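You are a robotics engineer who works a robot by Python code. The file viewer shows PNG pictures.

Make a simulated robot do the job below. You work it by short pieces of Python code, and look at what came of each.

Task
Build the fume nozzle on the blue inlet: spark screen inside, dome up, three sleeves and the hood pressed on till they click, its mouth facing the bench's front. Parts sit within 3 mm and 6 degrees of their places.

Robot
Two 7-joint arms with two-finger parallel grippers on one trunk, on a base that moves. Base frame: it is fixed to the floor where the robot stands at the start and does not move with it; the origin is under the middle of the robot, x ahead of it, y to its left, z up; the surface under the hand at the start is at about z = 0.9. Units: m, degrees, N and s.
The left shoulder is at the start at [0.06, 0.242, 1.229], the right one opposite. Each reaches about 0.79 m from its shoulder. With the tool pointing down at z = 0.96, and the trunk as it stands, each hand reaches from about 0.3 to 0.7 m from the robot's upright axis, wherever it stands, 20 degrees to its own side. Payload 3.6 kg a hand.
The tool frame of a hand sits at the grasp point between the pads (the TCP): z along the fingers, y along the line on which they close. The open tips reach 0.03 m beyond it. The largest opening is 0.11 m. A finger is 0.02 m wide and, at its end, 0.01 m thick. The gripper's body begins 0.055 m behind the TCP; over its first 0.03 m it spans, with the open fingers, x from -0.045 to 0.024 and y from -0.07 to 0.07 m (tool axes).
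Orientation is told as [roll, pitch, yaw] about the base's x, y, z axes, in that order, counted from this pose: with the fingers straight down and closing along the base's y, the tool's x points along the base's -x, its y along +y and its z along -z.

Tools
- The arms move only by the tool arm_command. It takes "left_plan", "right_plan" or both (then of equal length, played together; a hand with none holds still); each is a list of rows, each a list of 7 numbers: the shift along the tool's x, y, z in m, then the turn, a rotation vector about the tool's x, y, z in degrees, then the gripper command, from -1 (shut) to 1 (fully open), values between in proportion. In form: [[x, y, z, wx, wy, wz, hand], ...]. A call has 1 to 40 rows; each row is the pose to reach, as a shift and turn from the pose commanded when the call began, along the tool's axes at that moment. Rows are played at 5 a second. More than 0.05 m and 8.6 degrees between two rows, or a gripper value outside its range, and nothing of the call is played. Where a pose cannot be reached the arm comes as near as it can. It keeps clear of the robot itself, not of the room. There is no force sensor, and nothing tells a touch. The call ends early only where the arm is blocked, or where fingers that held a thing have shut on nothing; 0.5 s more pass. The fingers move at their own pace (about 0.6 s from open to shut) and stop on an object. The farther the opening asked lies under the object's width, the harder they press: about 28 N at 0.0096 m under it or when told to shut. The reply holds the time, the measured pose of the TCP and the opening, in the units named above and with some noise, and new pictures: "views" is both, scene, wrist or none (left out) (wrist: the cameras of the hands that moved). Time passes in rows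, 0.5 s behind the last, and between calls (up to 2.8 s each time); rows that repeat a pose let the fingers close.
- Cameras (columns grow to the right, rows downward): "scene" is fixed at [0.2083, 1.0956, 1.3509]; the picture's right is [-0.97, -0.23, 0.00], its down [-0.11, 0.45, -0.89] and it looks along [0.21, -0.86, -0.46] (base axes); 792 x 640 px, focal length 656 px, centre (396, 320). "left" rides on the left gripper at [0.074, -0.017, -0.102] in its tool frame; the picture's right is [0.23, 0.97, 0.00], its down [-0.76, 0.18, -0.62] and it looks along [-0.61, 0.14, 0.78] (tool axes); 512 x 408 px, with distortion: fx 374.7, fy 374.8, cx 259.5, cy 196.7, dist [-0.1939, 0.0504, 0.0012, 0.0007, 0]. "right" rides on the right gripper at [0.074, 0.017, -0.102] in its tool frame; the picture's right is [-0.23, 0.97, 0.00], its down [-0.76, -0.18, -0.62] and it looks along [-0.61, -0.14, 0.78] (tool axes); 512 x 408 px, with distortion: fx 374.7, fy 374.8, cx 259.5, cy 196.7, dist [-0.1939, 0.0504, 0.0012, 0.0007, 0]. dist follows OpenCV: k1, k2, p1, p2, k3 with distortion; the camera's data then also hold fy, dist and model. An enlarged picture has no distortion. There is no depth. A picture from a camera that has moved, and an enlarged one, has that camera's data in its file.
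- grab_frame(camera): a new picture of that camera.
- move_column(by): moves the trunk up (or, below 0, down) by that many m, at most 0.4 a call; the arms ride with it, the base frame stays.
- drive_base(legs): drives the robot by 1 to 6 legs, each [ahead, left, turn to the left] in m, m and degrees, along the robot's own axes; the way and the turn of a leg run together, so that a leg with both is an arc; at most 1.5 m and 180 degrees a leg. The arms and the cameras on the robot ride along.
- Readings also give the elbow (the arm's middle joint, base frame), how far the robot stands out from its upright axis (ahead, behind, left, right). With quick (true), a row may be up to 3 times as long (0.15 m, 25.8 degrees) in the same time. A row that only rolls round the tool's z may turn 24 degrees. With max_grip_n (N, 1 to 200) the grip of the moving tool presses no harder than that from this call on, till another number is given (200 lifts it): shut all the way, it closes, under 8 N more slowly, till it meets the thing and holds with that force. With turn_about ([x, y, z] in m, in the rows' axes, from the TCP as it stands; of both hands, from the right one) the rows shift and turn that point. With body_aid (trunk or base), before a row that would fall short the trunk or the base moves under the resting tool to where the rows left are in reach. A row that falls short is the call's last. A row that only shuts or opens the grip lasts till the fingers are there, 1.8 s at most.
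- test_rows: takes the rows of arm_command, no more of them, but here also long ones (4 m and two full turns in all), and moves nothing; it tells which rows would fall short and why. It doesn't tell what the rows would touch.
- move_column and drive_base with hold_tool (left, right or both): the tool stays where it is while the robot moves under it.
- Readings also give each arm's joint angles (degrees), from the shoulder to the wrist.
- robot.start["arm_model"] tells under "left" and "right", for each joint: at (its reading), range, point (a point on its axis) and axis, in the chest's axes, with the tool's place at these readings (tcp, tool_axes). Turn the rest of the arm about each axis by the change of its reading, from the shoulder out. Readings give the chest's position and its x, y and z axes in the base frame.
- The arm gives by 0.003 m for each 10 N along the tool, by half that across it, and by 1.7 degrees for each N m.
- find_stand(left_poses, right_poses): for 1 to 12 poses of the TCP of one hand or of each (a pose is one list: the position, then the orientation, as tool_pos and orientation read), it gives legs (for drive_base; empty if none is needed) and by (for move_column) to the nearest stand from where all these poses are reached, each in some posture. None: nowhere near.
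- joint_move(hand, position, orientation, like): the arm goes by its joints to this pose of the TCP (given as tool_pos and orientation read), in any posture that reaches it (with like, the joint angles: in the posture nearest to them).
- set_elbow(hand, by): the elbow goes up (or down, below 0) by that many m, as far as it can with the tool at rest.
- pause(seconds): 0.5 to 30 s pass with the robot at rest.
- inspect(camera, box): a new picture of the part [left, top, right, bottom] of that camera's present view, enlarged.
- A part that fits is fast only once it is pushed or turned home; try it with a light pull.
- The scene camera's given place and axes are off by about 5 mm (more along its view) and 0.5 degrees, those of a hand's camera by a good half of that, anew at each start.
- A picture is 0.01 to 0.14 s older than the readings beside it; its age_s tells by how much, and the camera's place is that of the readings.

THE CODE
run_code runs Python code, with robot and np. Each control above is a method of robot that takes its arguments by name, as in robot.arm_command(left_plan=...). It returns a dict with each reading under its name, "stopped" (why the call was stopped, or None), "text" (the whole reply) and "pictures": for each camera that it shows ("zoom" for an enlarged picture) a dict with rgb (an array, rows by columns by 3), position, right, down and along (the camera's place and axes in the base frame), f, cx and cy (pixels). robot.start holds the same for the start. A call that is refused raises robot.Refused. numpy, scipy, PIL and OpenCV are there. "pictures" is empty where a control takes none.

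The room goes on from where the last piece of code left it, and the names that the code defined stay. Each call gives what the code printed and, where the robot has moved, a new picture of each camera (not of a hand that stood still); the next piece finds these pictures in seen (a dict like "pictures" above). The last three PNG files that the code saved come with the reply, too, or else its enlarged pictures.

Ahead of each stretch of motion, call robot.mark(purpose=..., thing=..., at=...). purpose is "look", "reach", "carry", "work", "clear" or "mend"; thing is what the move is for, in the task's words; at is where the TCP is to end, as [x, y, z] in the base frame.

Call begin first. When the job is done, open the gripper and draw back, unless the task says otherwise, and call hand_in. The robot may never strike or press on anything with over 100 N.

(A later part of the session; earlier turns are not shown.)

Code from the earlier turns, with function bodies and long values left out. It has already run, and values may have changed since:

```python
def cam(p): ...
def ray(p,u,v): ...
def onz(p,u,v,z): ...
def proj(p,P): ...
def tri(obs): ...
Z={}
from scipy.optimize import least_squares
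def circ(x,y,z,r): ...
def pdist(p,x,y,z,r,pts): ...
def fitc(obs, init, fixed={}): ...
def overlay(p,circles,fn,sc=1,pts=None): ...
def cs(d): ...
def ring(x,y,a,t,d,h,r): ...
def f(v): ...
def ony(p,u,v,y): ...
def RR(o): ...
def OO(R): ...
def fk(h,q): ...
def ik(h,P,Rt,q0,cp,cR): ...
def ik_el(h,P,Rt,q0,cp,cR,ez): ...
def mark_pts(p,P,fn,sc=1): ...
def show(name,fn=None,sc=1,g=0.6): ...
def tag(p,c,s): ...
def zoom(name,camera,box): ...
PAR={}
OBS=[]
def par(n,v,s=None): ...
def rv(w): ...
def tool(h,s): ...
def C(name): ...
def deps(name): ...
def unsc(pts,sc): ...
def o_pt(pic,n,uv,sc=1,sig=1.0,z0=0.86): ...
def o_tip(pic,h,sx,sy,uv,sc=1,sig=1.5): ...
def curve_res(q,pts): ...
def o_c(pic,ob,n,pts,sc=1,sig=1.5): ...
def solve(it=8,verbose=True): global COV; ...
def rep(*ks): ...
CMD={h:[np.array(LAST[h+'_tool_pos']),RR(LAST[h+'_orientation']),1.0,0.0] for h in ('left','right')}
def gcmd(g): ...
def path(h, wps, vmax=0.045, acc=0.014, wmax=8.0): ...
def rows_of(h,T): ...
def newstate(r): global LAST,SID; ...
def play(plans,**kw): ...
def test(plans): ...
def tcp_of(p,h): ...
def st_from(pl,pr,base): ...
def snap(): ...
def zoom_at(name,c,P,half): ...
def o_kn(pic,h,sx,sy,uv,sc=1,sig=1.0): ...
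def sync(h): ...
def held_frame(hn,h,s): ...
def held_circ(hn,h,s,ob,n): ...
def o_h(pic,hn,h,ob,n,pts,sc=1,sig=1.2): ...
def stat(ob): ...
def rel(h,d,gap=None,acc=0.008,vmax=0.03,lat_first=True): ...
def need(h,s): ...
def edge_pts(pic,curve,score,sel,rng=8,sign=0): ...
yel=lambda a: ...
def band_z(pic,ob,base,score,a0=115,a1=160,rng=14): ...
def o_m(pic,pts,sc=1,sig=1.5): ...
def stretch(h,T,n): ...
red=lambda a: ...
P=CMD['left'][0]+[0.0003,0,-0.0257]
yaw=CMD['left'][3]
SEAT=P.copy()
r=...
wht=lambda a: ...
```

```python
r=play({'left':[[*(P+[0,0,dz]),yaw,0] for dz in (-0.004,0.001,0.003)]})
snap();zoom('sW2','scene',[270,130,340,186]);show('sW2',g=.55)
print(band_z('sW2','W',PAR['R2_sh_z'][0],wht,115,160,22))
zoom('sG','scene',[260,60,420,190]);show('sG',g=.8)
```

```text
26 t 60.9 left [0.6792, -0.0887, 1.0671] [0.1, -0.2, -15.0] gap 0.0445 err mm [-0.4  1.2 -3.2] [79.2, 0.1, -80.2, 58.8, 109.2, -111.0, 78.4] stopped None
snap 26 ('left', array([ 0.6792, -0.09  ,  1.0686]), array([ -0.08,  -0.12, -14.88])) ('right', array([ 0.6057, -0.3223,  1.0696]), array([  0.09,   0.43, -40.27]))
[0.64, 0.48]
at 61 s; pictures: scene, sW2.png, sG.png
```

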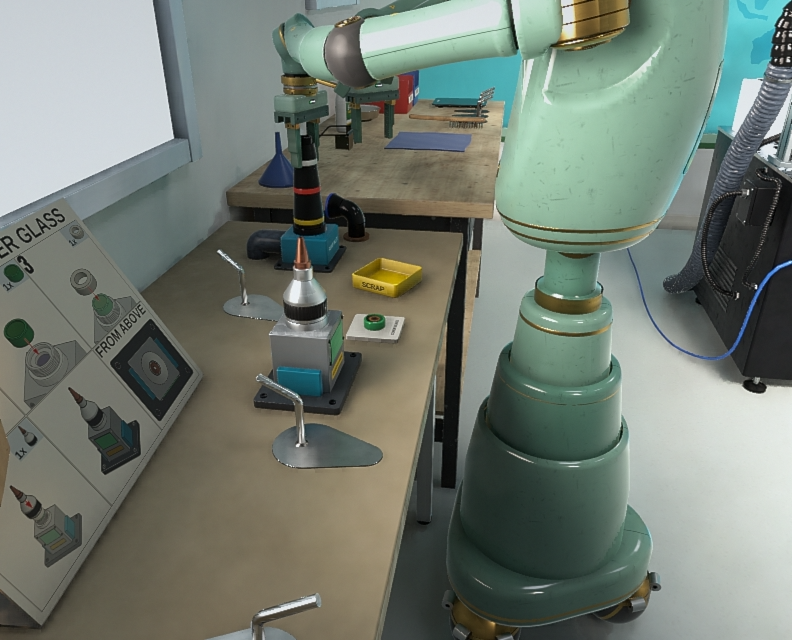

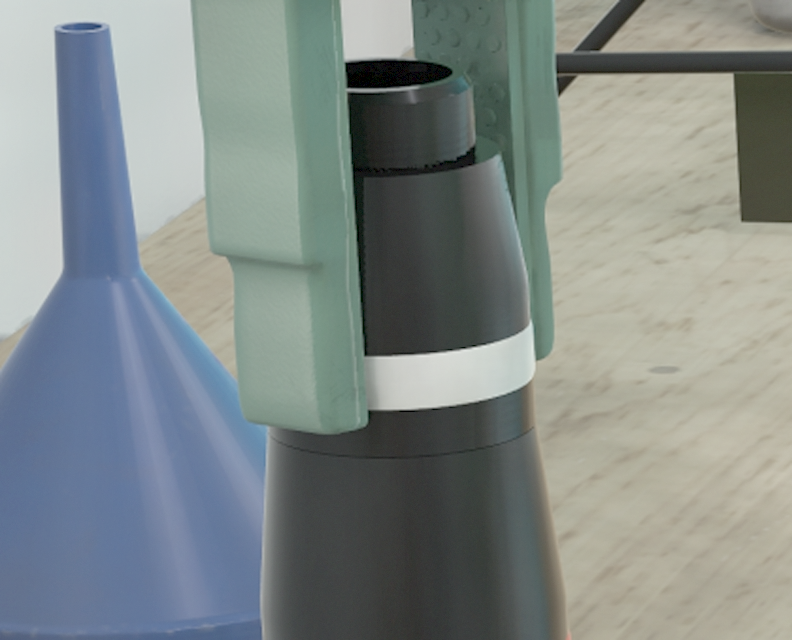

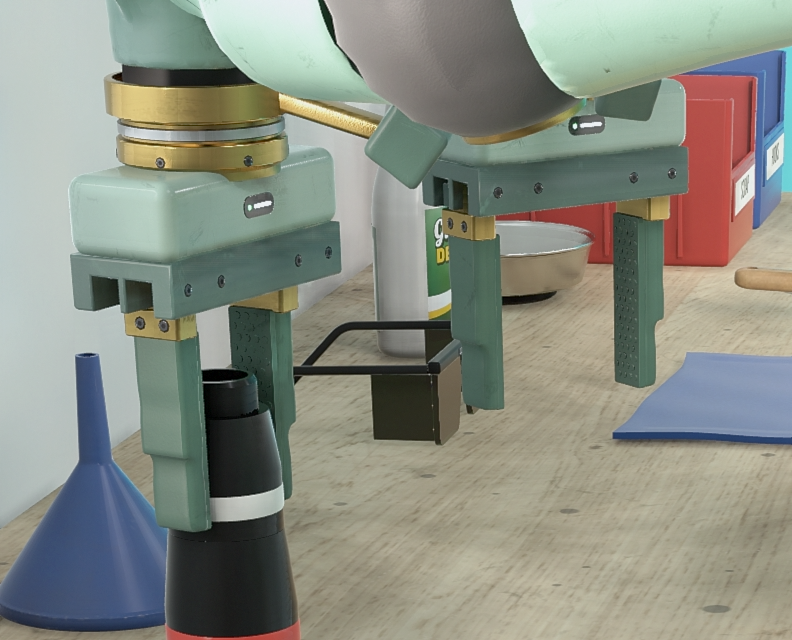

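```python
robot.mark(purpose='clear',thing='white sleeve',at=[float(P[0]),float(P[1]),1.138])
r=play({'left':[[*(P+[0,0,0.001]),yaw,0.072]]*2+[[*(P+[0,0,dz]),yaw,0.072] for dz in (0.013,0.035,0.058,0.071)]})
snap();zoom('l27','left',[150,20,370,196]);zoom('s27','scene',[270,120,340,176])
xh,yh=PAR['H'];ah=360+np.degrees(PAR['Hm'][0])
TL=path('left',[(0.60,0.04,1.13,-8,0.09),(0.45,0.19,1.045,0,0.11)])
TR=path('right',[(0.612,-0.285,1.05,334,0.07),(xh-0.002,yh-0.006,1.0,ah-1,0.068),(xh,yh+.001,0.965,ah,0.068),(xh,yh+.001,0.8835,ah,0.068)],vmax=0.025,acc=0.008)
print(len(TL),len(TR));n=max(len(TL),len(TR));TL=stretch('left',TL,n);TR=stretch('right',TR,n)
print(np.linalg.norm(TL[:,:2]-TR[:,:2],axis=1).round(2))
r=test({'left':TL,'right':TR})
if 'every row is in reach' in r:
    robot.mark(purpose='reach',thing='hood',at=[float(xh),float(yh),0.8835])
    r=play({'left':TL,'right':TR})
show('l27',sc=2,g=.45);show('s27',g=.55)
```

```text
27 t 63.1 left [0.6796, -0.09, 1.138] [0.1, -0.2, -15.0] gap 0.0715 err mm [ 0.  -0.1 -0.3] [86.6, 0.7, -79.1, 61.0, 119.3, -118.8, 84.2] stopped None
snap 27 ('left', array([ 0.6797, -0.0892,  1.1373]), array([ -0.  ,  -0.09, -14.92])) ('right', array([ 0.6057, -0.3225,  1.0695]), array([  0.11,   0.43, -40.27]))
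11 12
[0.24 0.25 0.26 0.27 0.29 0.31 0.34 0.37 0.4  0.43 0.45 0.46]
every row is in reach
28 t 66.1 left [0.4472, 0.1913, 1.0435] [0.0, -0.3, -0.3] gap 0.1076 err mm [-2.8  1.3 -1.5] [64.6, 69.1, -81.8, 137.8, 101.5, -102.7, 100.6] stopped None
28 t 66.1 right [0.6241, -0.2347, 0.8832] [-0.2, 0.2, -10.9] gap 0.069 err mm [-1.  -1.3 -0.3] [78.2, 23.4, -117.7, 76.0, -113.9, 64.3, -128.6] stopped None
at 66 s; pictures: scene, right, left, l27.png, s27.png
```

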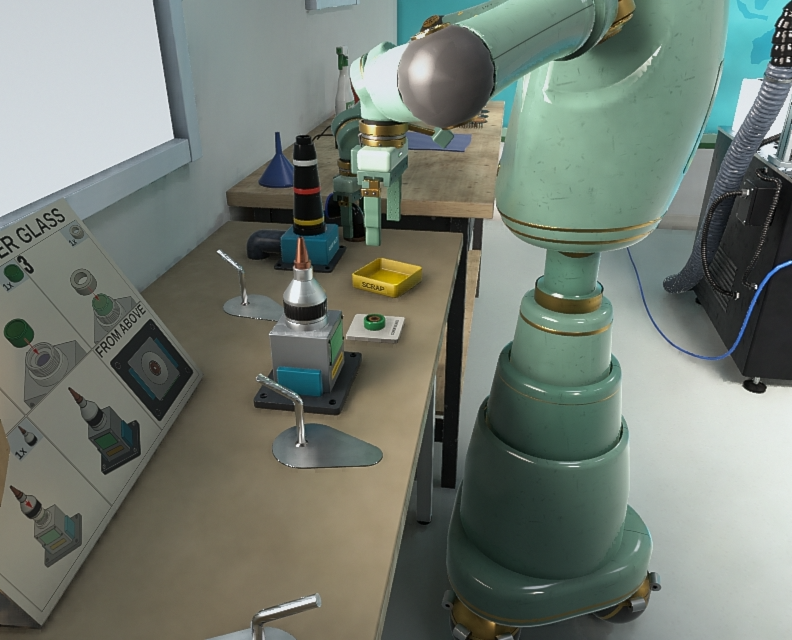

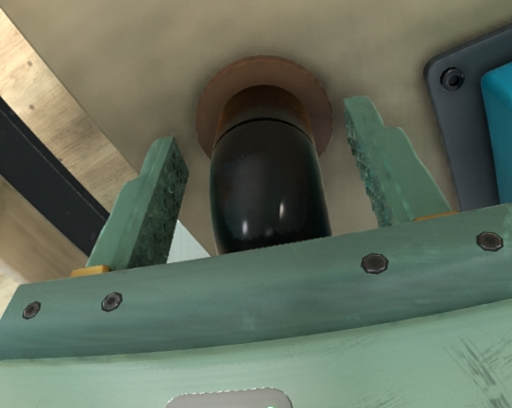

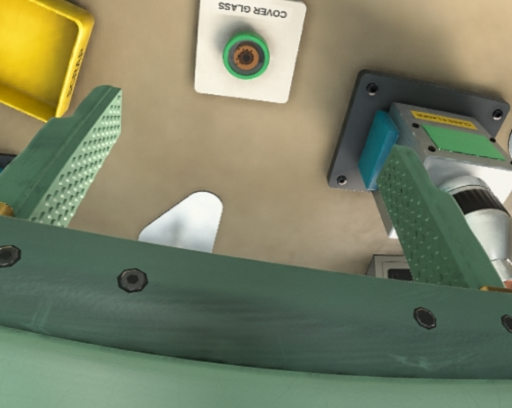

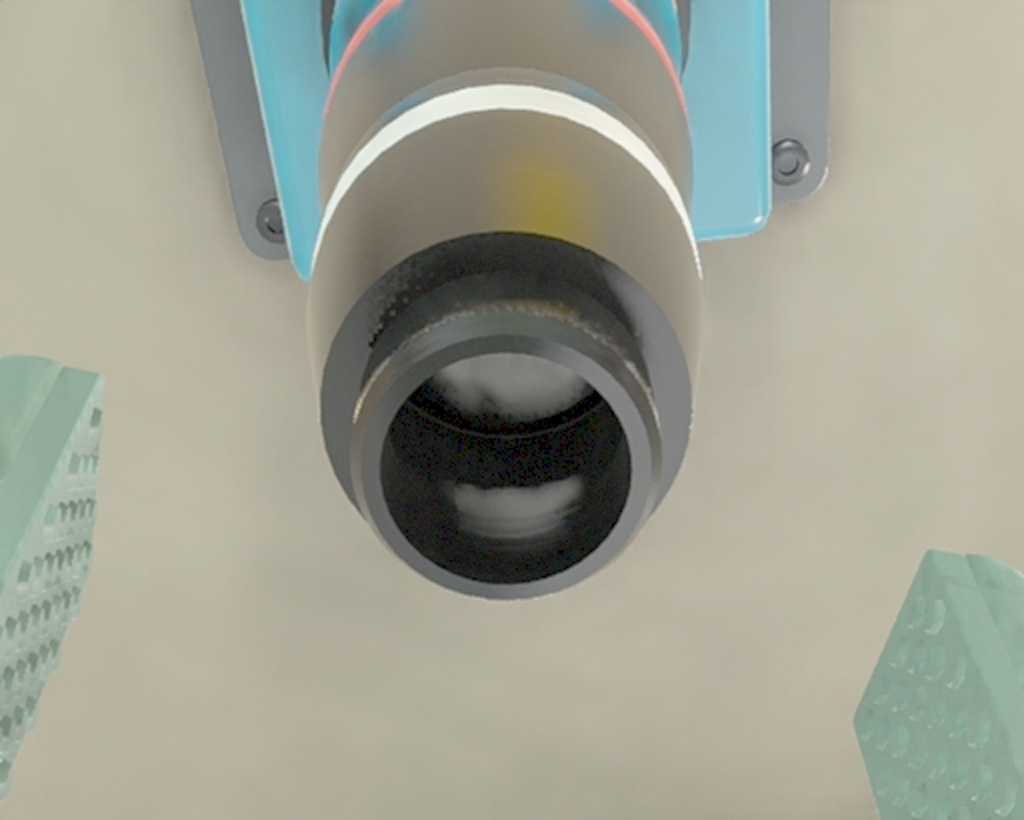

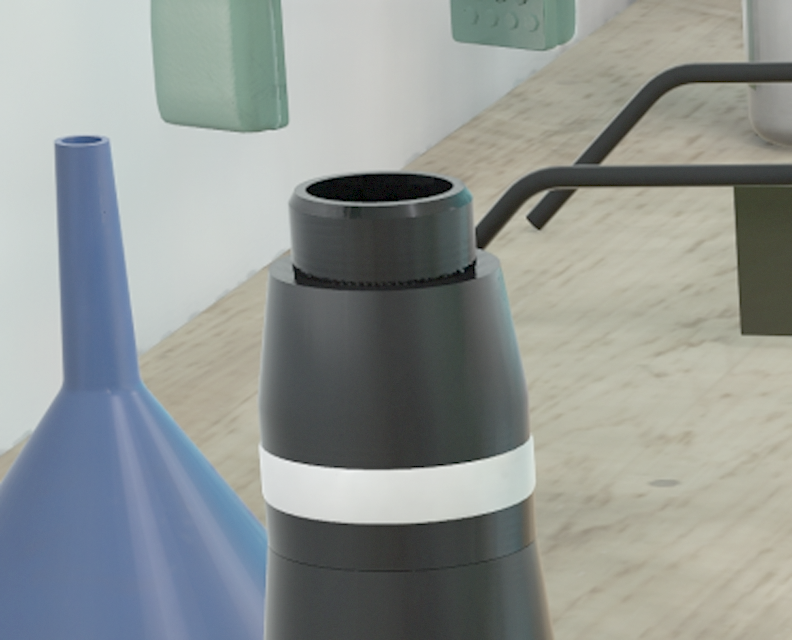

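```python
snap();zoom('r28','right',[140,35,400,243]);zoom('s28','scene',[305,175,390,244])
overlay(C('r28'),stat('D')+stat('H'),'o1.png',2);show('s28',g=.55)
print(PAR['H'])
```

```text
snap 28 ('left', array([0.449 , 0.1906, 1.045 ]), array([-0.12, -0.36, -0.25])) ('right', array([ 0.6258, -0.2357,  0.8836]), array([ -0.29,   0.34, -10.84]))
[ 0.62506571 -0.23442531]
at 66 s; pictures: o1.png, s28.png
```

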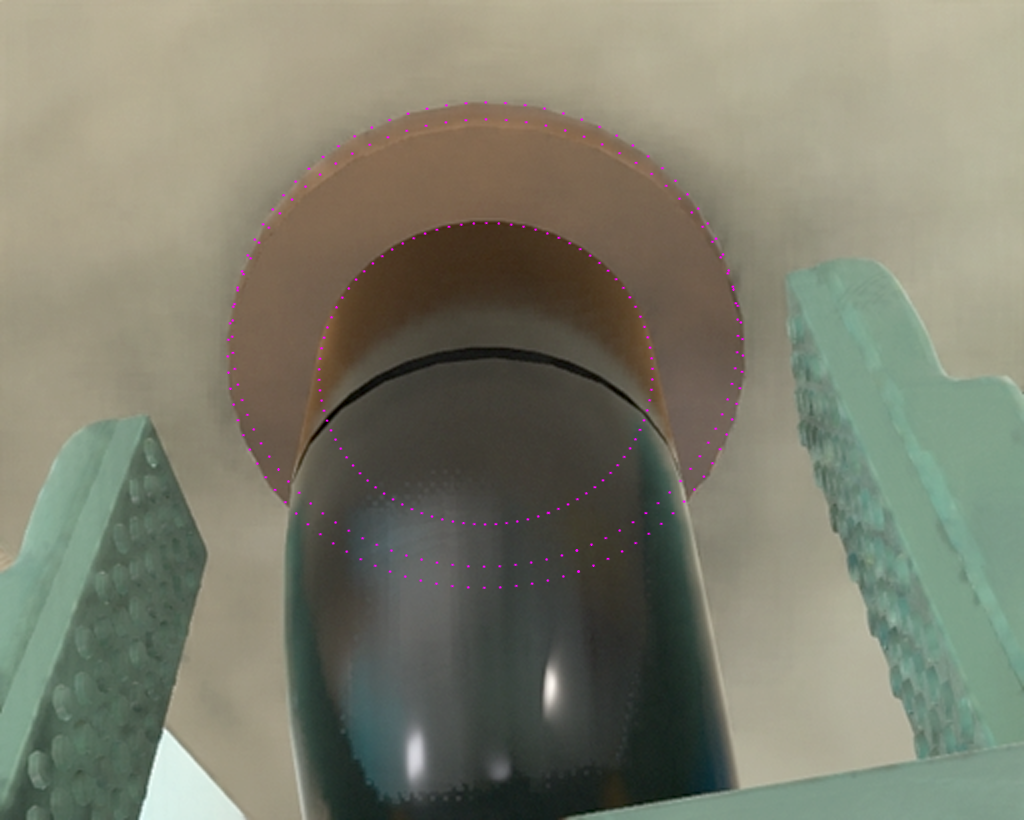

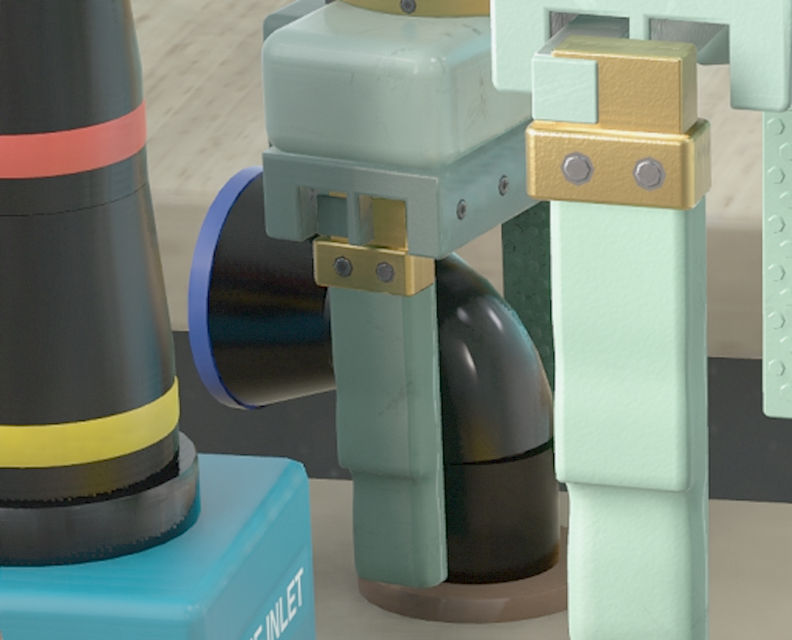

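```python
P=CMD['right'][0]+[0,0.0008,0];yaw=CMD['right'][3]
r=play({'right':[[*P,yaw,0.06],[*P,yaw,0]]})
snap();zoom('r29','right',[140,35,400,243])
if 0.033<r['right_finger_gap']<0.042:
    robot.mark(purpose='carry',thing='hood',at=[0.679,-0.0895,1.116])
    r=play({'right':[[*(P+[0,0,dz]),yaw,0] for dz in (0.004,0.013,0.028,0.05,0.07)]})
snap();zoom('r30','right',[140,35,400,243]);show('r29',sc=2,g=.55);show('r30',sc=2,g=.55)
```

```text
29 t 67.1 right [0.6263, -0.2351, 0.8838] [-0.2, 0.4, -10.9] gap 0.0386 err mm [ 1.2 -2.5  0.3] [78.2, 23.3, -117.7, 75.7, -113.7, 64.4, -128.9] stopped None
snap 29 ('left', array([0.4492, 0.1904, 1.045 ]), array([-0.12, -0.35, -0.24])) ('right', array([ 0.6261, -0.2349,  0.8837]), array([ -0.39,   0.4 , -10.9 ]))
30 t 68.5 right [0.6264, -0.234, 0.9532] [-0.2, 0.4, -10.9] gap 0.0386 err mm [ 1.3 -1.4 -0.3] [87.3, 27.2, -117.4, 86.1, -112.7, 70.8, -127.8] stopped None
snap 30 ('left', array([0.4491, 0.1906, 1.045 ]), array([-0.12, -0.35, -0.23])) ('right', array([ 0.6256, -0.2328,  0.952 ]), array([ -0.27,   0.47, -10.94]))
at 69 s; pictures: scene, right, r29.png, r30.png
```

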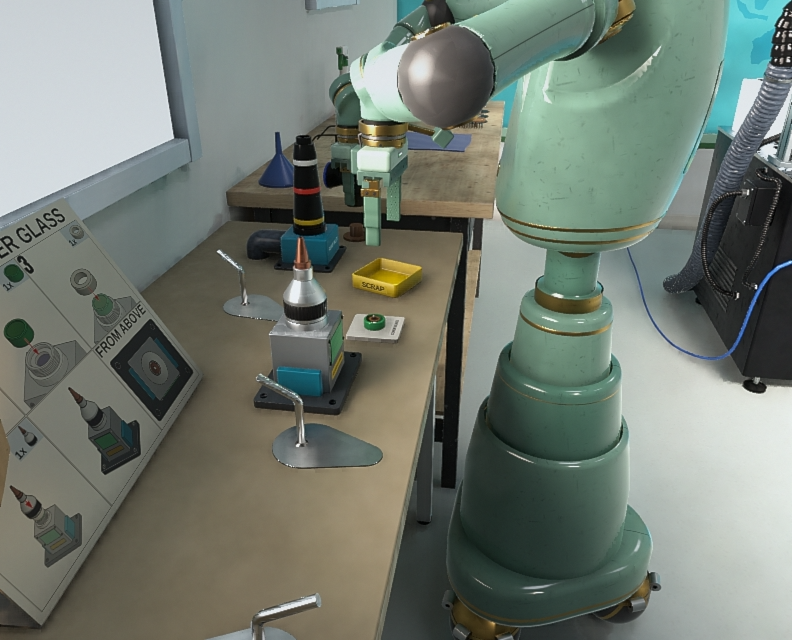

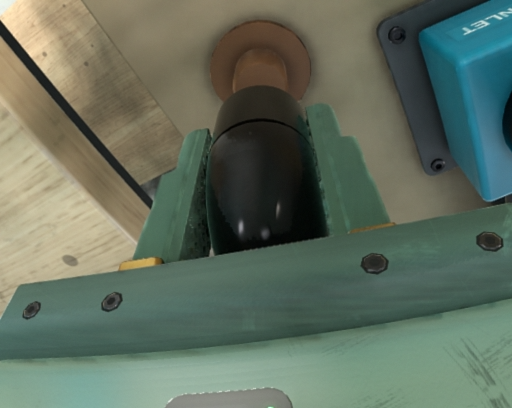

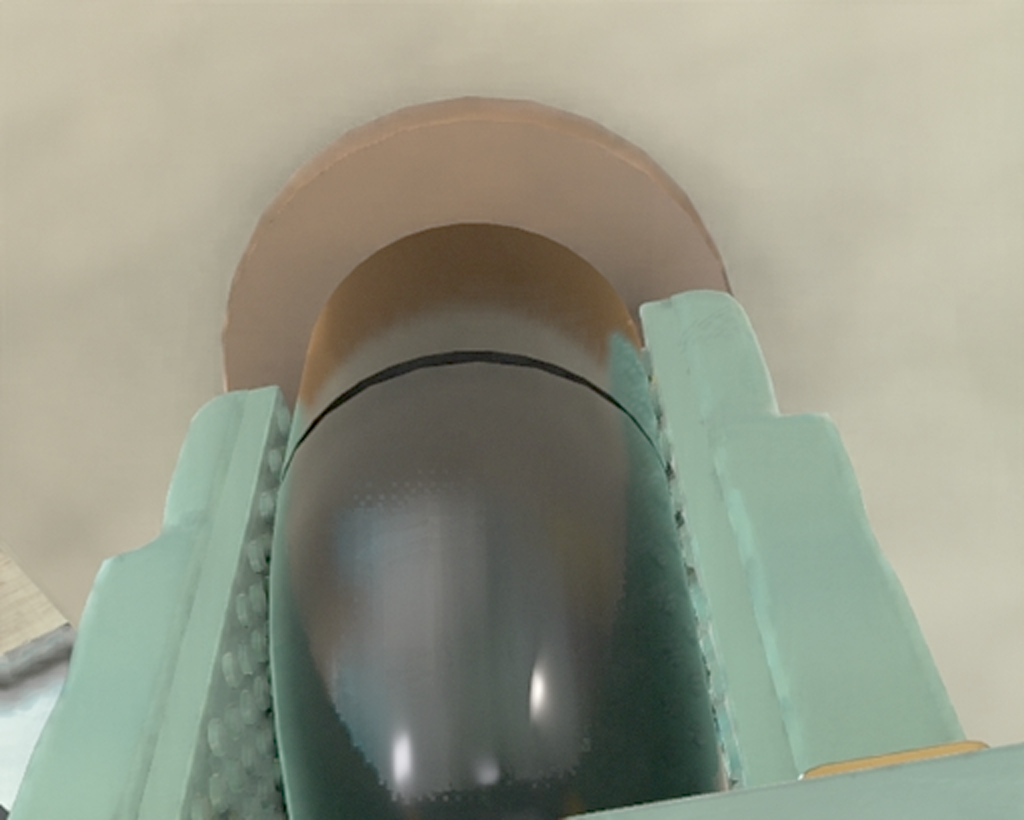

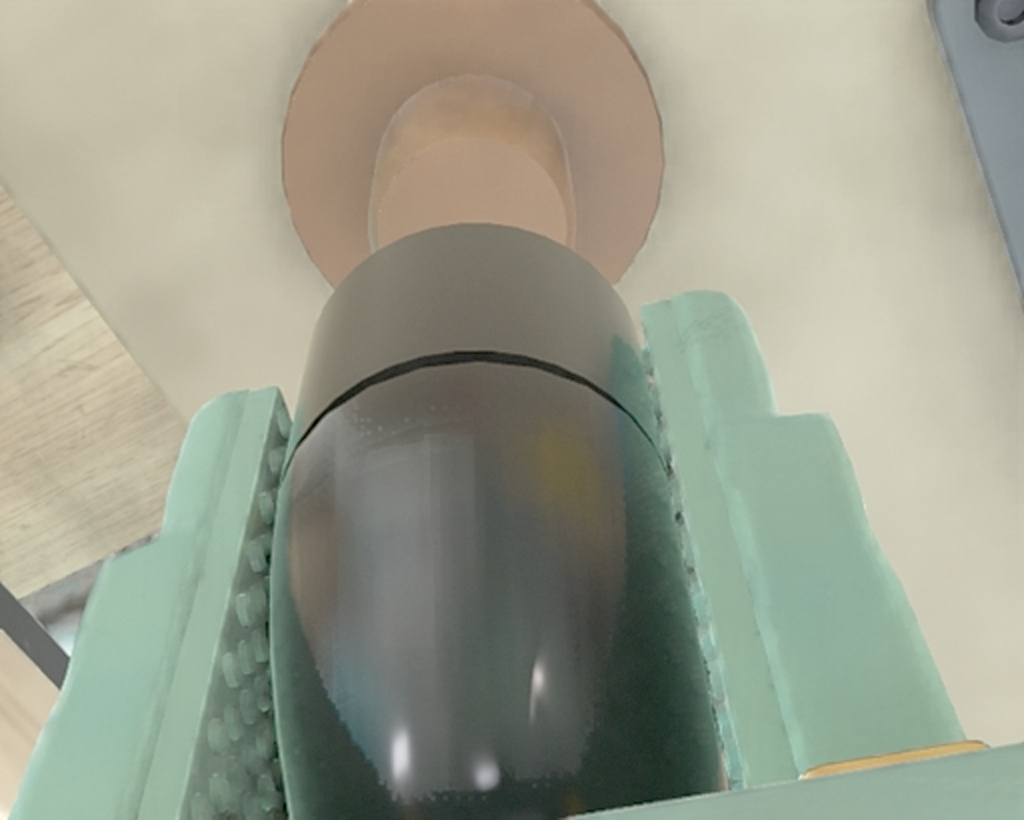

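```python
par('W2',PAR['R2'],.01);par('W2_in_z',[1.091],.01);par('W2_in_r',[.0125],.001);par('W2_sh_z',[1.0785],.01);par('W2_sh_r',[.0196],.0002)
o_c('l27','W2','in',[(506,352),(381,465),(632,465),(506,584)],2);o_c('l27','W2','sh',[(506,232),(320,405),(692,405),(375,284),(638,285)],2);o_pt('l27','iA',(788,163),2)
o_c('s27','W2','in',[(306,189),(454,186),(380,174),(380,201)]);o_c('s27','W2','sh',[(270,271),(501,262),(385,290)])
o_kn('s28','right',-1,1,(343,267));o_kn('s28','right',1,1,(385,272));o_kn('s28','left',-1,1,(577,168));o_kn('s28','left',1,1,(649,174))
solve();x,y=PAR['W2'];print(x,y,PAR['W2_in_z'],PAR['W2_sh_z'])
T=path('right',[(0.624,-0.236,1.06,300,0),(0.638,-0.20,1.15,245,0),(0.671,-0.11,1.168,197,0),(x-.001,y,1.142,184.5,0)])
print(T.round(3))
r=test({'right':T})
if 'every row is in reach' in r: r=play({'right':T})
```

```text
bad: [('s_in2:INin', [-1.5, 1.8, -0.3, 1.5, 1.1, -0.1, 0.8, 3.2])]
0.679128690787152 -0.08933097364230502 [1.09106138] [1.07825148]
[[ 6.25000e-01 -2.33000e-01  9.59000e-01  3.46615e+02  0.00000e+00]
 [ 6.25000e-01 -2.34000e-01  9.71000e-01  3.41675e+02  0.00000e+00]
 [ 6.24000e-01 -2.35000e-01  9.88000e-01  3.34266e+02  0.00000e+00]
 [ 6.24000e-01 -2.35000e-01  1.00600e+00  3.26328e+02  0.00000e+00]
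 [ 6.24000e-01 -2.36000e-01  1.02300e+00  3.18390e+02  0.00000e+00]
 [ 6.24000e-01 -2.36000e-01  1.04000e+00  3.10452e+02  0.00000e+00]
 [ 6.24000e-01 -2.36000e-01  1.05500e+00  3.02514e+02  0.00000e+00]
 [ 6.24000e-01 -2.35000e-01  1.07000e+00  2.94576e+02  0.00000e+00]
 [ 6.25000e-01 -2.33000e-01  1.08600e+00  2.86637e+02  0.00000e+00]
 [ 6.27000e-01 -2.29000e-01  1.10200e+00  2.78699e+02  0.00000e+00]
 [ 6.29000e-01 -2.23000e-01  1.11700e+00  2.70761e+02  0.00000e+00]
 [ 6.31000e-01 -2.17000e-01  1.13000e+00  2.62823e+02  0.00000e+00]
 [ 6.34000e-01 -2.10000e-01  1.14100e+00  2.54885e+02  0.00000e+00]
 [ 6.37000e-01 -2.02000e-01  1.14900e+00  2.46947e+02  0.00000e+00]
 [ 6.41000e-01 -1.93000e-01  1.15400e+00  2.39009e+02  0.00000e+00]
 [ 6.46000e-01 -1.80000e-01  1.15800e+00  2.31070e+02  0.00000e+00]
 [ 6.51000e-01 -1.64000e-01  1.16200e+00  2.23132e+02  0.00000e+00]
 [ 6.58000e-01 -1.47000e-01  1.16500e+00  2.15194e+02  0.00000e+00]
 [ 6.64000e-01 -1.30000e-01  1.16700e+00  2.07256e+02  0.00000e+00]
 [ 6.70000e-01 -1.14000e-01  1.16800e+00  1.99318e+02  0.00000e+00]
 [ 6.74000e-01 -1.01000e-01  1.16200e+00  1.91909e+02  0.00000e+00]
 [ 6.77000e-01 -9.30000e-02  1.14900e+00  1.86970e+02  0.00000e+00]
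 [ 6.78000e-01 -8.90000e-02  1.14200e+00  1.84500e+02  0.00000e+00]]
every row is in reach
31 t 73.5 right [0.6785, -0.0902, 1.1414] [0.1, -0.1, -175.5] gap 0.0386 err mm [ 0.4 -0.9 -0.6] [96.7, 6.7, -95.9, 66.5, -117.3, 104.7, 22.0] stopped None
at 74 s; pictures: scene, right
```

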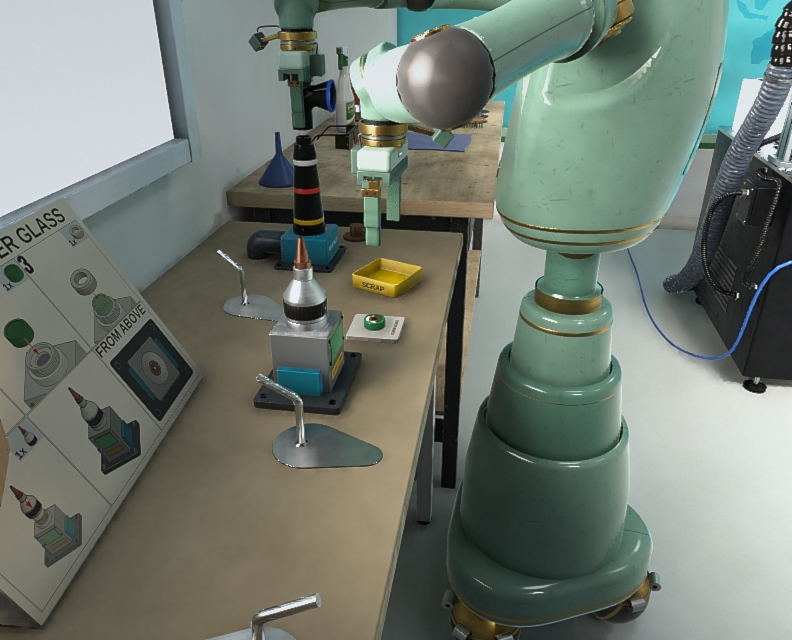

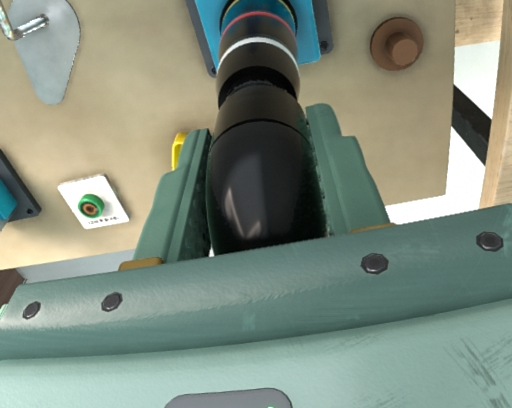

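```python
snap()
zoom('r31','right',[140,0,380,192]);zoom('s31','scene',[270,82,360,155])
show('r31',sc=2,g=.45);show('s31',g=.55)
```

```text
snap 31 ('left', array([0.4491, 0.1905, 1.0452]), array([-0.13, -0.36, -0.24])) ('right', array([ 0.6784, -0.0898,  1.1415]), array([-1.7000e-01,  3.0000e-02, -1.7556e+02]))
at 74 s; pictures: r31.png, s31.png
```

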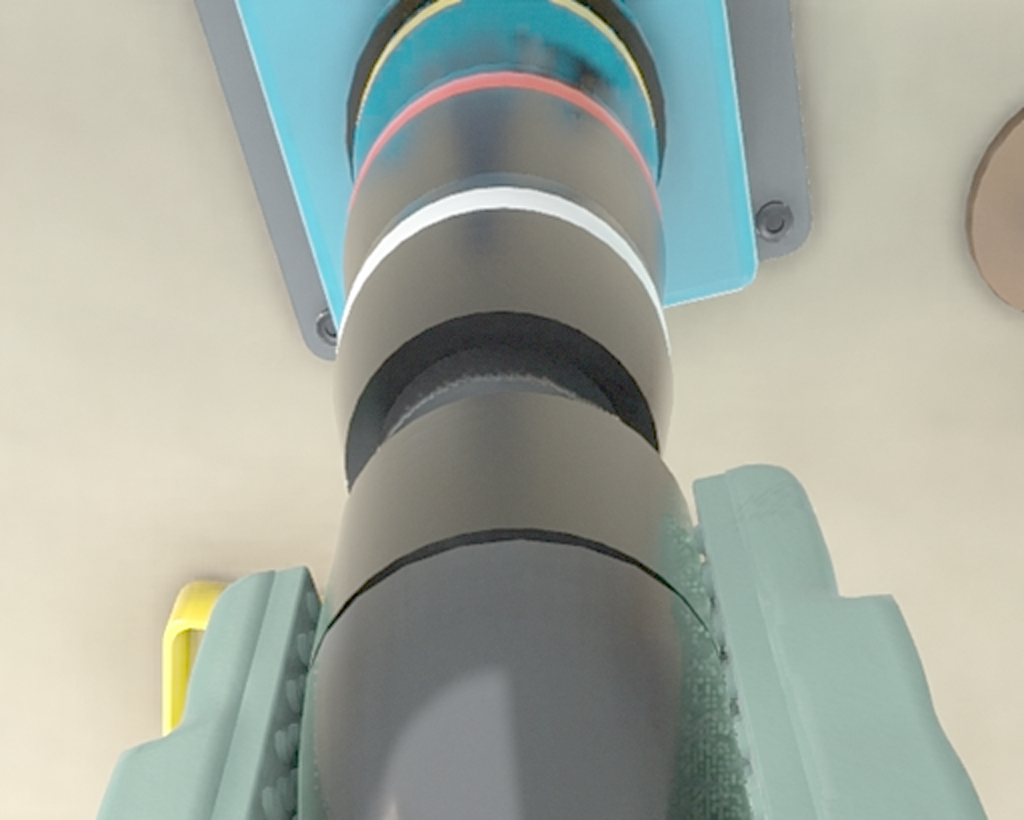

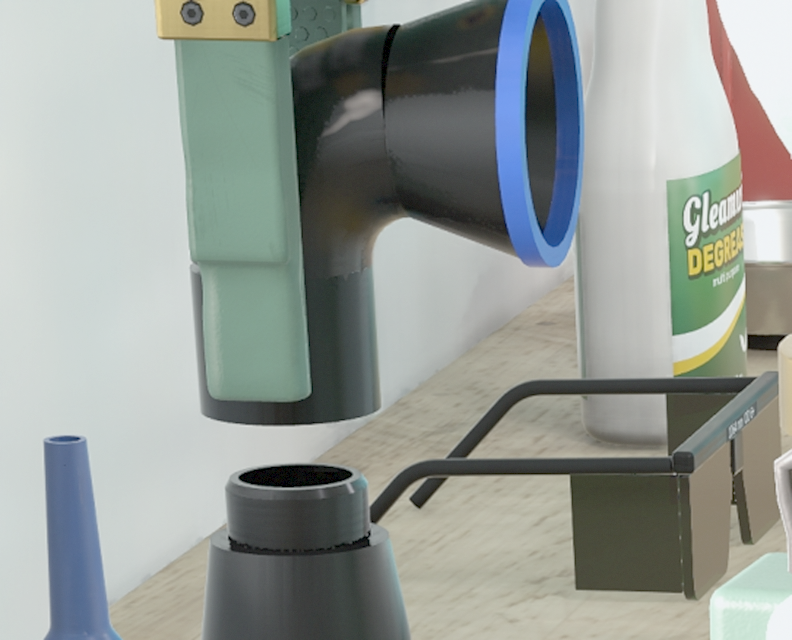

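```python
par('hH',[0,0,0.0375,0,0],[.003,.001,.002,.005,.015]);par('HH_b_r',[.0194],.0002);par('hA',[0],.05)
o_c('r31','W2','sh',[(500,311),(420,333),(365,390),(345,465),(585,334),(638,388),(658,445)],2);o_pt('r31','iC',(772,221),2)
o_c('s31','W2','in',[(238,477),(354,474),(296,465),(296,487)]);o_c('s31','W2','sh',[(210,541),(389,534),(300,556)])
o_h('r31','hH','right','HH','b',[(515,391),(430,411),(375,455),(350,492),(610,412),(660,455),(686,500)],2)
o_h('r30','hH','right','HH','b',[(472,223),(380,250),(335,290),(570,248),(612,287)],2)
o_h('s31','hH','right','HH','b',[(202,413),(290,425),(380,409),(240,423),(340,421)])
o_kn('s31','right',1,-1,(192,12));o_kn('s31','right',-1,-1,(243,13))
mp=np.array([(584,125),(579,50),(576,222),(563,260),(523,125),(527,50),(531,215)],float)
def hring(s):
    c,R=held_frame('hH','right',s);m=PAR['Hm']
    return ring(0,0,PAR['hA'][0],m[1],m[2],m[3]-PAR['H_s_z'][0],m[4])@R.T+c
OBS.append(('hm',deps('s31')+['hH','hA','Hm','H_s_z','n_right31'],lambda:curve_res(proj(C('s31'),hring(31)),mp)/1.5))
solve();c,R=held_frame('hH','right',31)
print(PAR['hH'],np.degrees(PAR['hA']),PAR['W2'],PAR['W2_sh_z'],c,R,tool('right',31)[0],CMD['right'][0])
overlay(C('s31'),[hring(31),held_circ('hH','right',31,'HH','b')]+stat('W2'),'o1.png')
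```

```text
bad: [('s_in2:INin', [-1.5, 1.8, -0.3, 1.5, 1.1, -0.1, 0.8, 3.2])]
[0.00111166 0.00019667 0.03645792 0.00086687 0.00116524] [1.62576161] [ 0.67912368 -0.08930627] [1.07805001] [ 0.68005088 -0.09109594  1.10514234] [[-9.97011844e-01  7.72468854e-02 -5.49593013e-04]
 [-7.72456766e-02 -9.97010168e-01 -1.95729975e-03]
 [-6.99145131e-04 -1.90899735e-03  9.99997933e-01]] [ 0.67894723 -0.0910223   1.14160095] [ 0.67812869 -0.08933097  1.142     ]
at 74 s; pictures: o1.png
```

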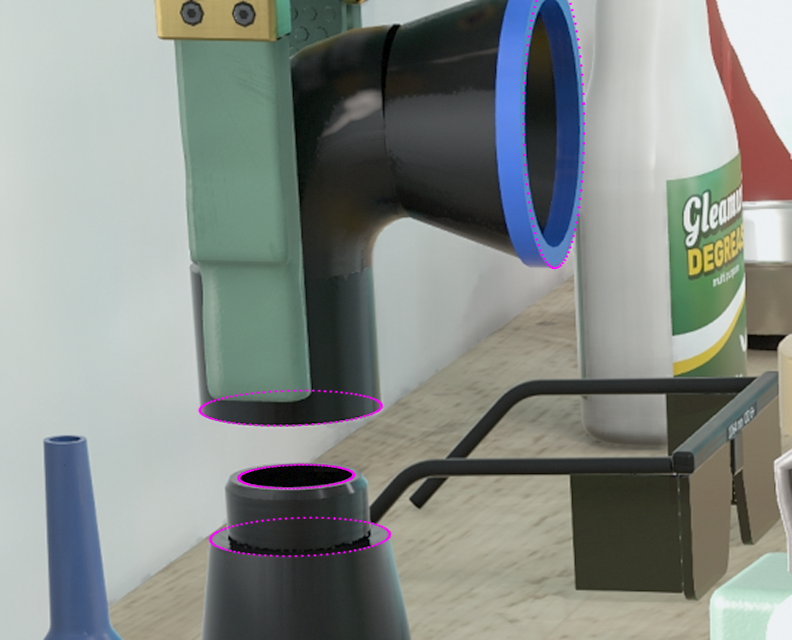

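```python
P=CMD['right'][0]+np.r_[PAR['W2'],PAR['W2_sh_z']+0.0003]-c;yaw=183.2;SEAT=P.copy();print(SEAT)
r=play({'right':[[*(P+[0,0,dz]),yaw,0] for dz in (0.022,0.016,0.012,0.008,0.006)]})
if r['right_tool_pos'][2]-CMD['right'][0][2]<0.0015:
    robot.mark(purpose='work',thing='hood',at=[float(v) for v in P])
    r=play({'right':[[*(P+[0,0,dz]),yaw,0] for dz in (0.003,0,-0.003,-0.006,-0.008)]})
snap();zoom('sH','scene',[265,85,360,161]);show('sH',g=.5)
```

```text
[ 0.67720149 -0.0875413   1.11520767]
32 t 74.8 right [0.6783, -0.0883, 1.1226] [0.1, -0.4, -176.8] gap 0.0386 err mm [ 1.1 -0.8  1.4] [94.6, 6.1, -96.2, 65.7, -118.0, 103.1, 24.0] stopped None
33 t 76.0 right [0.6783, -0.088, 1.1132] [0.0, 0.0, -176.8] gap 0.0386 err mm [ 1.1 -0.5  6. ] [93.7, 6.1, -96.4, 65.7, -118.3, 102.0, 24.5] stopped None
snap 33 ('left', array([0.4499, 0.1898, 1.0462]), array([-0.03, -0.45, -0.15])) ('right', array([ 0.679 , -0.0871,  1.1132]), array([-6.000e-02,  9.000e-02, -1.768e+02]))
at 76 s; pictures: scene, right, sH.png
```

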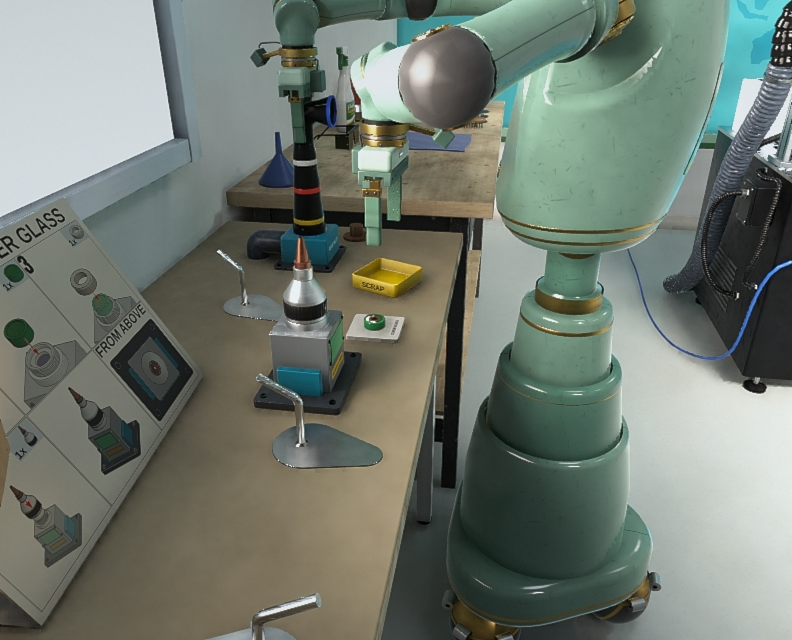

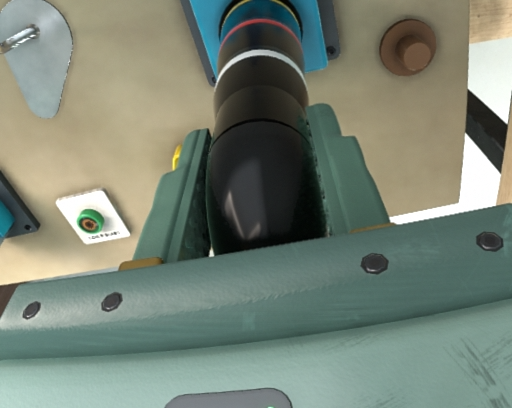

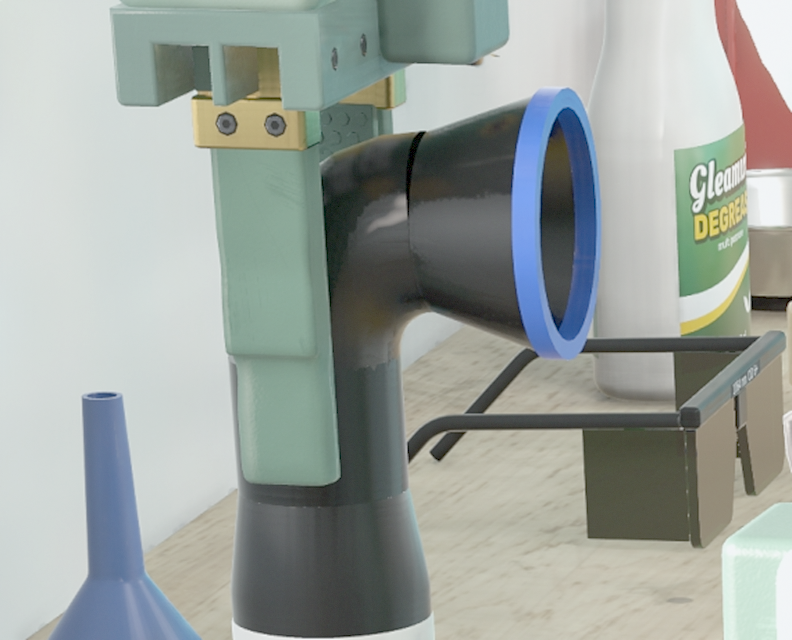

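```python
r=play({'right':[[*(P+[0,0,dz]),yaw,0] for dz in (-0.004,0.0,0.0025)]})
snap();zoom('sH2','scene',[265,85,360,161]);show('sH2',g=.5)
for k in ('sH','sH2'):
    a=Z[k]['rgb'].astype(float);m=(a[...,2]-a[...,0]>35)&(a[...,2]-a[...,1]>20);m[:,:480]=0;m[400:]=0
    yy,xx=np.nonzero(m);print(k,yy.min(),yy.max(),yy.mean(),xx.mean())
zoom('sAll','scene',[240,125,380,240]);show('sAll',g=.5)
```

```text
34 t 76.8 right [0.6783, -0.0882, 1.1133] [0.0, -0.1, -176.8] gap 0.0386 err mm [ 1.1 -0.7 -4.4] [93.8, 6.5, -96.4, 66.5, -118.3, 102.0, 24.9] stopped None
snap 34 ('left', array([0.4485, 0.1914, 1.0457]), array([-0.1 , -0.28, -0.26])) ('right', array([ 0.679 , -0.0872,  1.1132]), array([-1.000e-01,  2.000e-02, -1.768e+02]))
sH 87 359 222.86581196581196 555.1687047994741
sH2 87 359 222.80476378991818 556.0120084455001
at 77 s; pictures: scene, sH2.png, sAll.png
```

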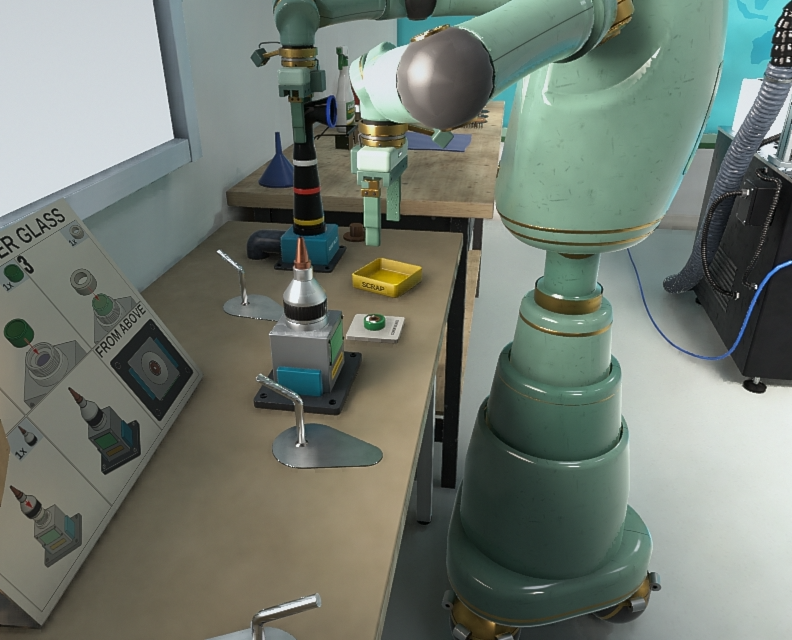

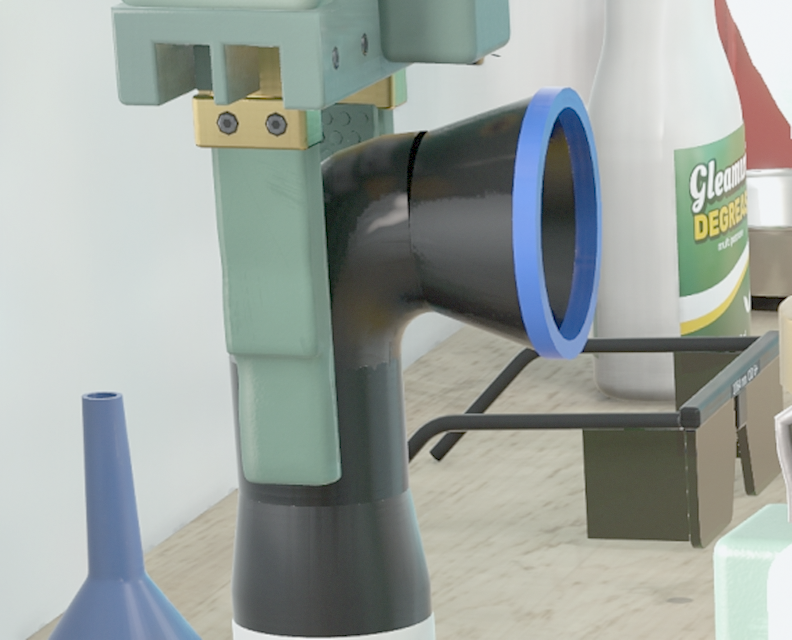

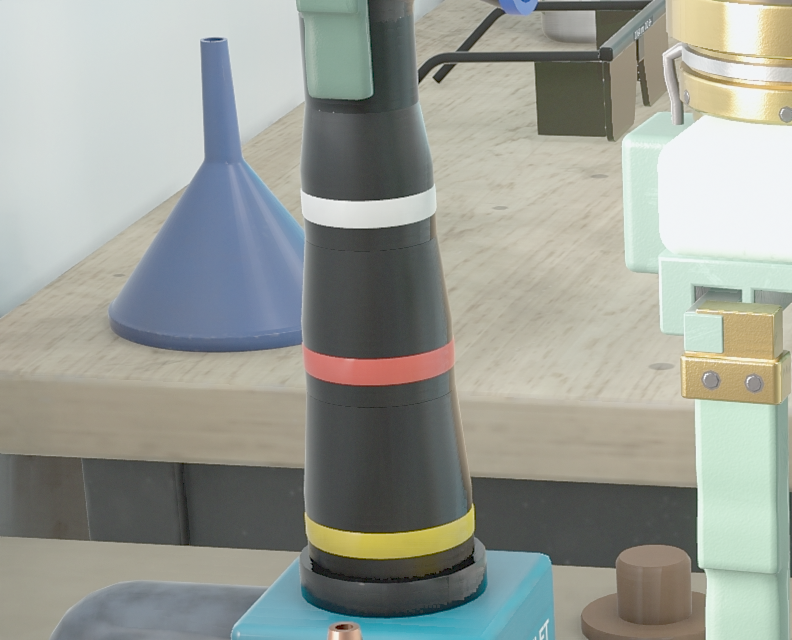

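```python
robot.mark(purpose='clear',thing='hood',at=[0.58,-0.29,1.225])
r=play({'right':[[*(P+[0,0,-0.001]),yaw,0.075]]*2})
T=path('right',[(P[0],P[1],1.19,yaw,0.095),(P[0]-0.003,P[1]-0.008,1.222,yaw,0.11),(0.65,-0.155,1.232,yaw-3,0.11),(0.58,-0.29,1.225,yaw-10,0.11)],vmax=0.035,acc=0.012)
print(T.round(3));r=test({'right':T})
if 'every row is in reach' in r: r=play({'right':T})
```

```text
35 t 77.6 right [0.6783, -0.0881, 1.1131] [0.0, -0.1, -176.8] gap 0.0756 err mm [ 1.1 -0.6 -1.1] [93.8, 6.3, -96.4, 66.2, -118.2, 102.0, 24.7] stopped None
[[ 6.77000e-01 -8.80000e-02  1.12500e+00  1.83200e+02  7.70000e-02]
 [ 6.77000e-01 -8.80000e-02  1.14800e+00  1.83200e+02  8.20000e-02]
 [ 6.77000e-01 -8.80000e-02  1.18000e+00  1.83200e+02  9.20000e-02]
 [ 6.76000e-01 -9.10000e-02  1.21200e+00  1.83200e+02  1.06000e-01]
 [ 6.67000e-01 -1.15000e-01  1.22800e+00  1.82403e+02  1.10000e-01]
 [ 6.54000e-01 -1.45000e-01  1.23200e+00  1.80750e+02  1.10000e-01]
 [ 6.41000e-01 -1.74000e-01  1.23200e+00  1.79209e+02  1.10000e-01]
 [ 6.27000e-01 -2.04000e-01  1.23200e+00  1.77702e+02  1.10000e-01]
 [ 6.12000e-01 -2.33000e-01  1.23100e+00  1.76202e+02  1.10000e-01]
 [ 5.97000e-01 -2.61000e-01  1.22900e+00  1.74714e+02  1.10000e-01]
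 [ 5.86000e-01 -2.80000e-01  1.22600e+00  1.73703e+02  1.10000e-01]
 [ 5.80000e-01 -2.90000e-01  1.22500e+00  1.73200e+02  1.10000e-01]]
every row is in reach
36 t 80.5 right [0.5818, -0.2913, 1.2229] [-0.2, -0.1, 173.1] gap 0.1098 err mm [ 1.8 -1.3 -2.1] [109.5, 47.9, -95.3, 109.0, -114.5, 113.7, 30.3] stopped None
at 80 s; pictures: scene, right
```

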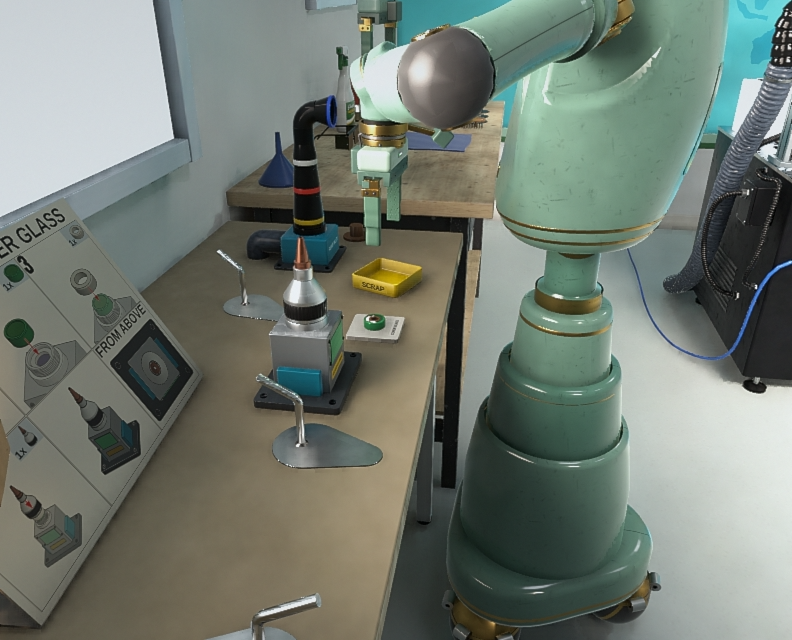

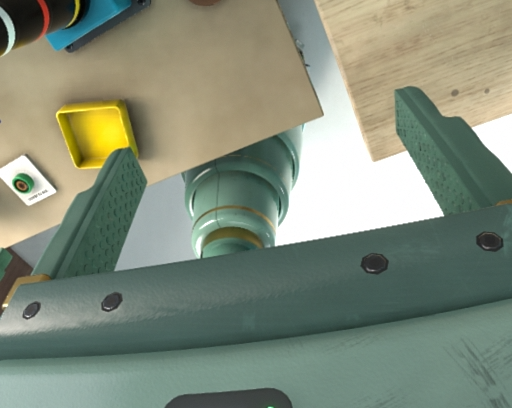

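```python
snap();zoom('sF','scene',[265,85,360,161]);zoom('sF2','scene',[195,85,430,275]);zoom('sF3','scene',[255,150,365,239]);show('sF2',g=.6)
print('bands mm',band_z('sF3','Y',PAR['IN_sh_z'][0],yel,75,150,10),band_z('sF3','RD',PAR['Y2_sh_z'][0],red,75,150,10),band_z('sF3','W',PAR['R2_sh_z'][0],wht,75,150,10))
a=Z['sF']['rgb'].astype(float);m=(a[...,2]-a[...,0]>35)&(a[...,2]-a[...,1]>20);m[:,:480]=0;m[400:]=0
rowsy=range(130,320,12)
far=np.array([(np.nonzero(m[v])[0].max()+.5,v) for v in rowsy]);near=np.array([(np.nonzero(m[v])[0].min()-.5,v) for v in rowsy])
hm=PAR['Hm'];hz=PAR['W2_sh_z'][0]+0.06
for w in (0.004,0.005):
    f=lambda v:np.r_[curve_res(proj(C('sF'),ring(*PAR['W2'],np.radians(v[0]),0,v[1]/1000,v[2]/1000,hm[4])),far),curve_res(proj(C('sF'),ring(*PAR['W2'],np.radians(v[0]),0,v[1]/1000-w,v[2]/1000,hm[4])),near)]
    s=least_squares(f,[184,61,hz*1000],diff_step=1e-4);print(w,s.x,np.abs(s.fun).max(),hz)
overlay(C('sF'),[ring(*PAR['W2'],np.radians(184.3),0,hm[2],hz,hm[4])],'o1.png')
```

```text
snap 36 ('left', array([0.448 , 0.1914, 1.0458]), array([-0.09, -0.3 , -0.25])) ('right', array([ 0.5814, -0.2885,  1.2234]), array([-3.3000e-01, -6.0000e-02,  1.7308e+02]))
bands mm [0.7, 0.57] [0.31, 0.27] [0.55, 0.47]
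0.004 [ 182.42530416   60.37050982 1138.58030553] 1.2591587806995246 1.138050014428265
0.005 [ 183.51446896   60.55026102 1138.33830236] 0.833866351887329 1.138050014428265
at 80 s; pictures: sF2.png, o1.png
```

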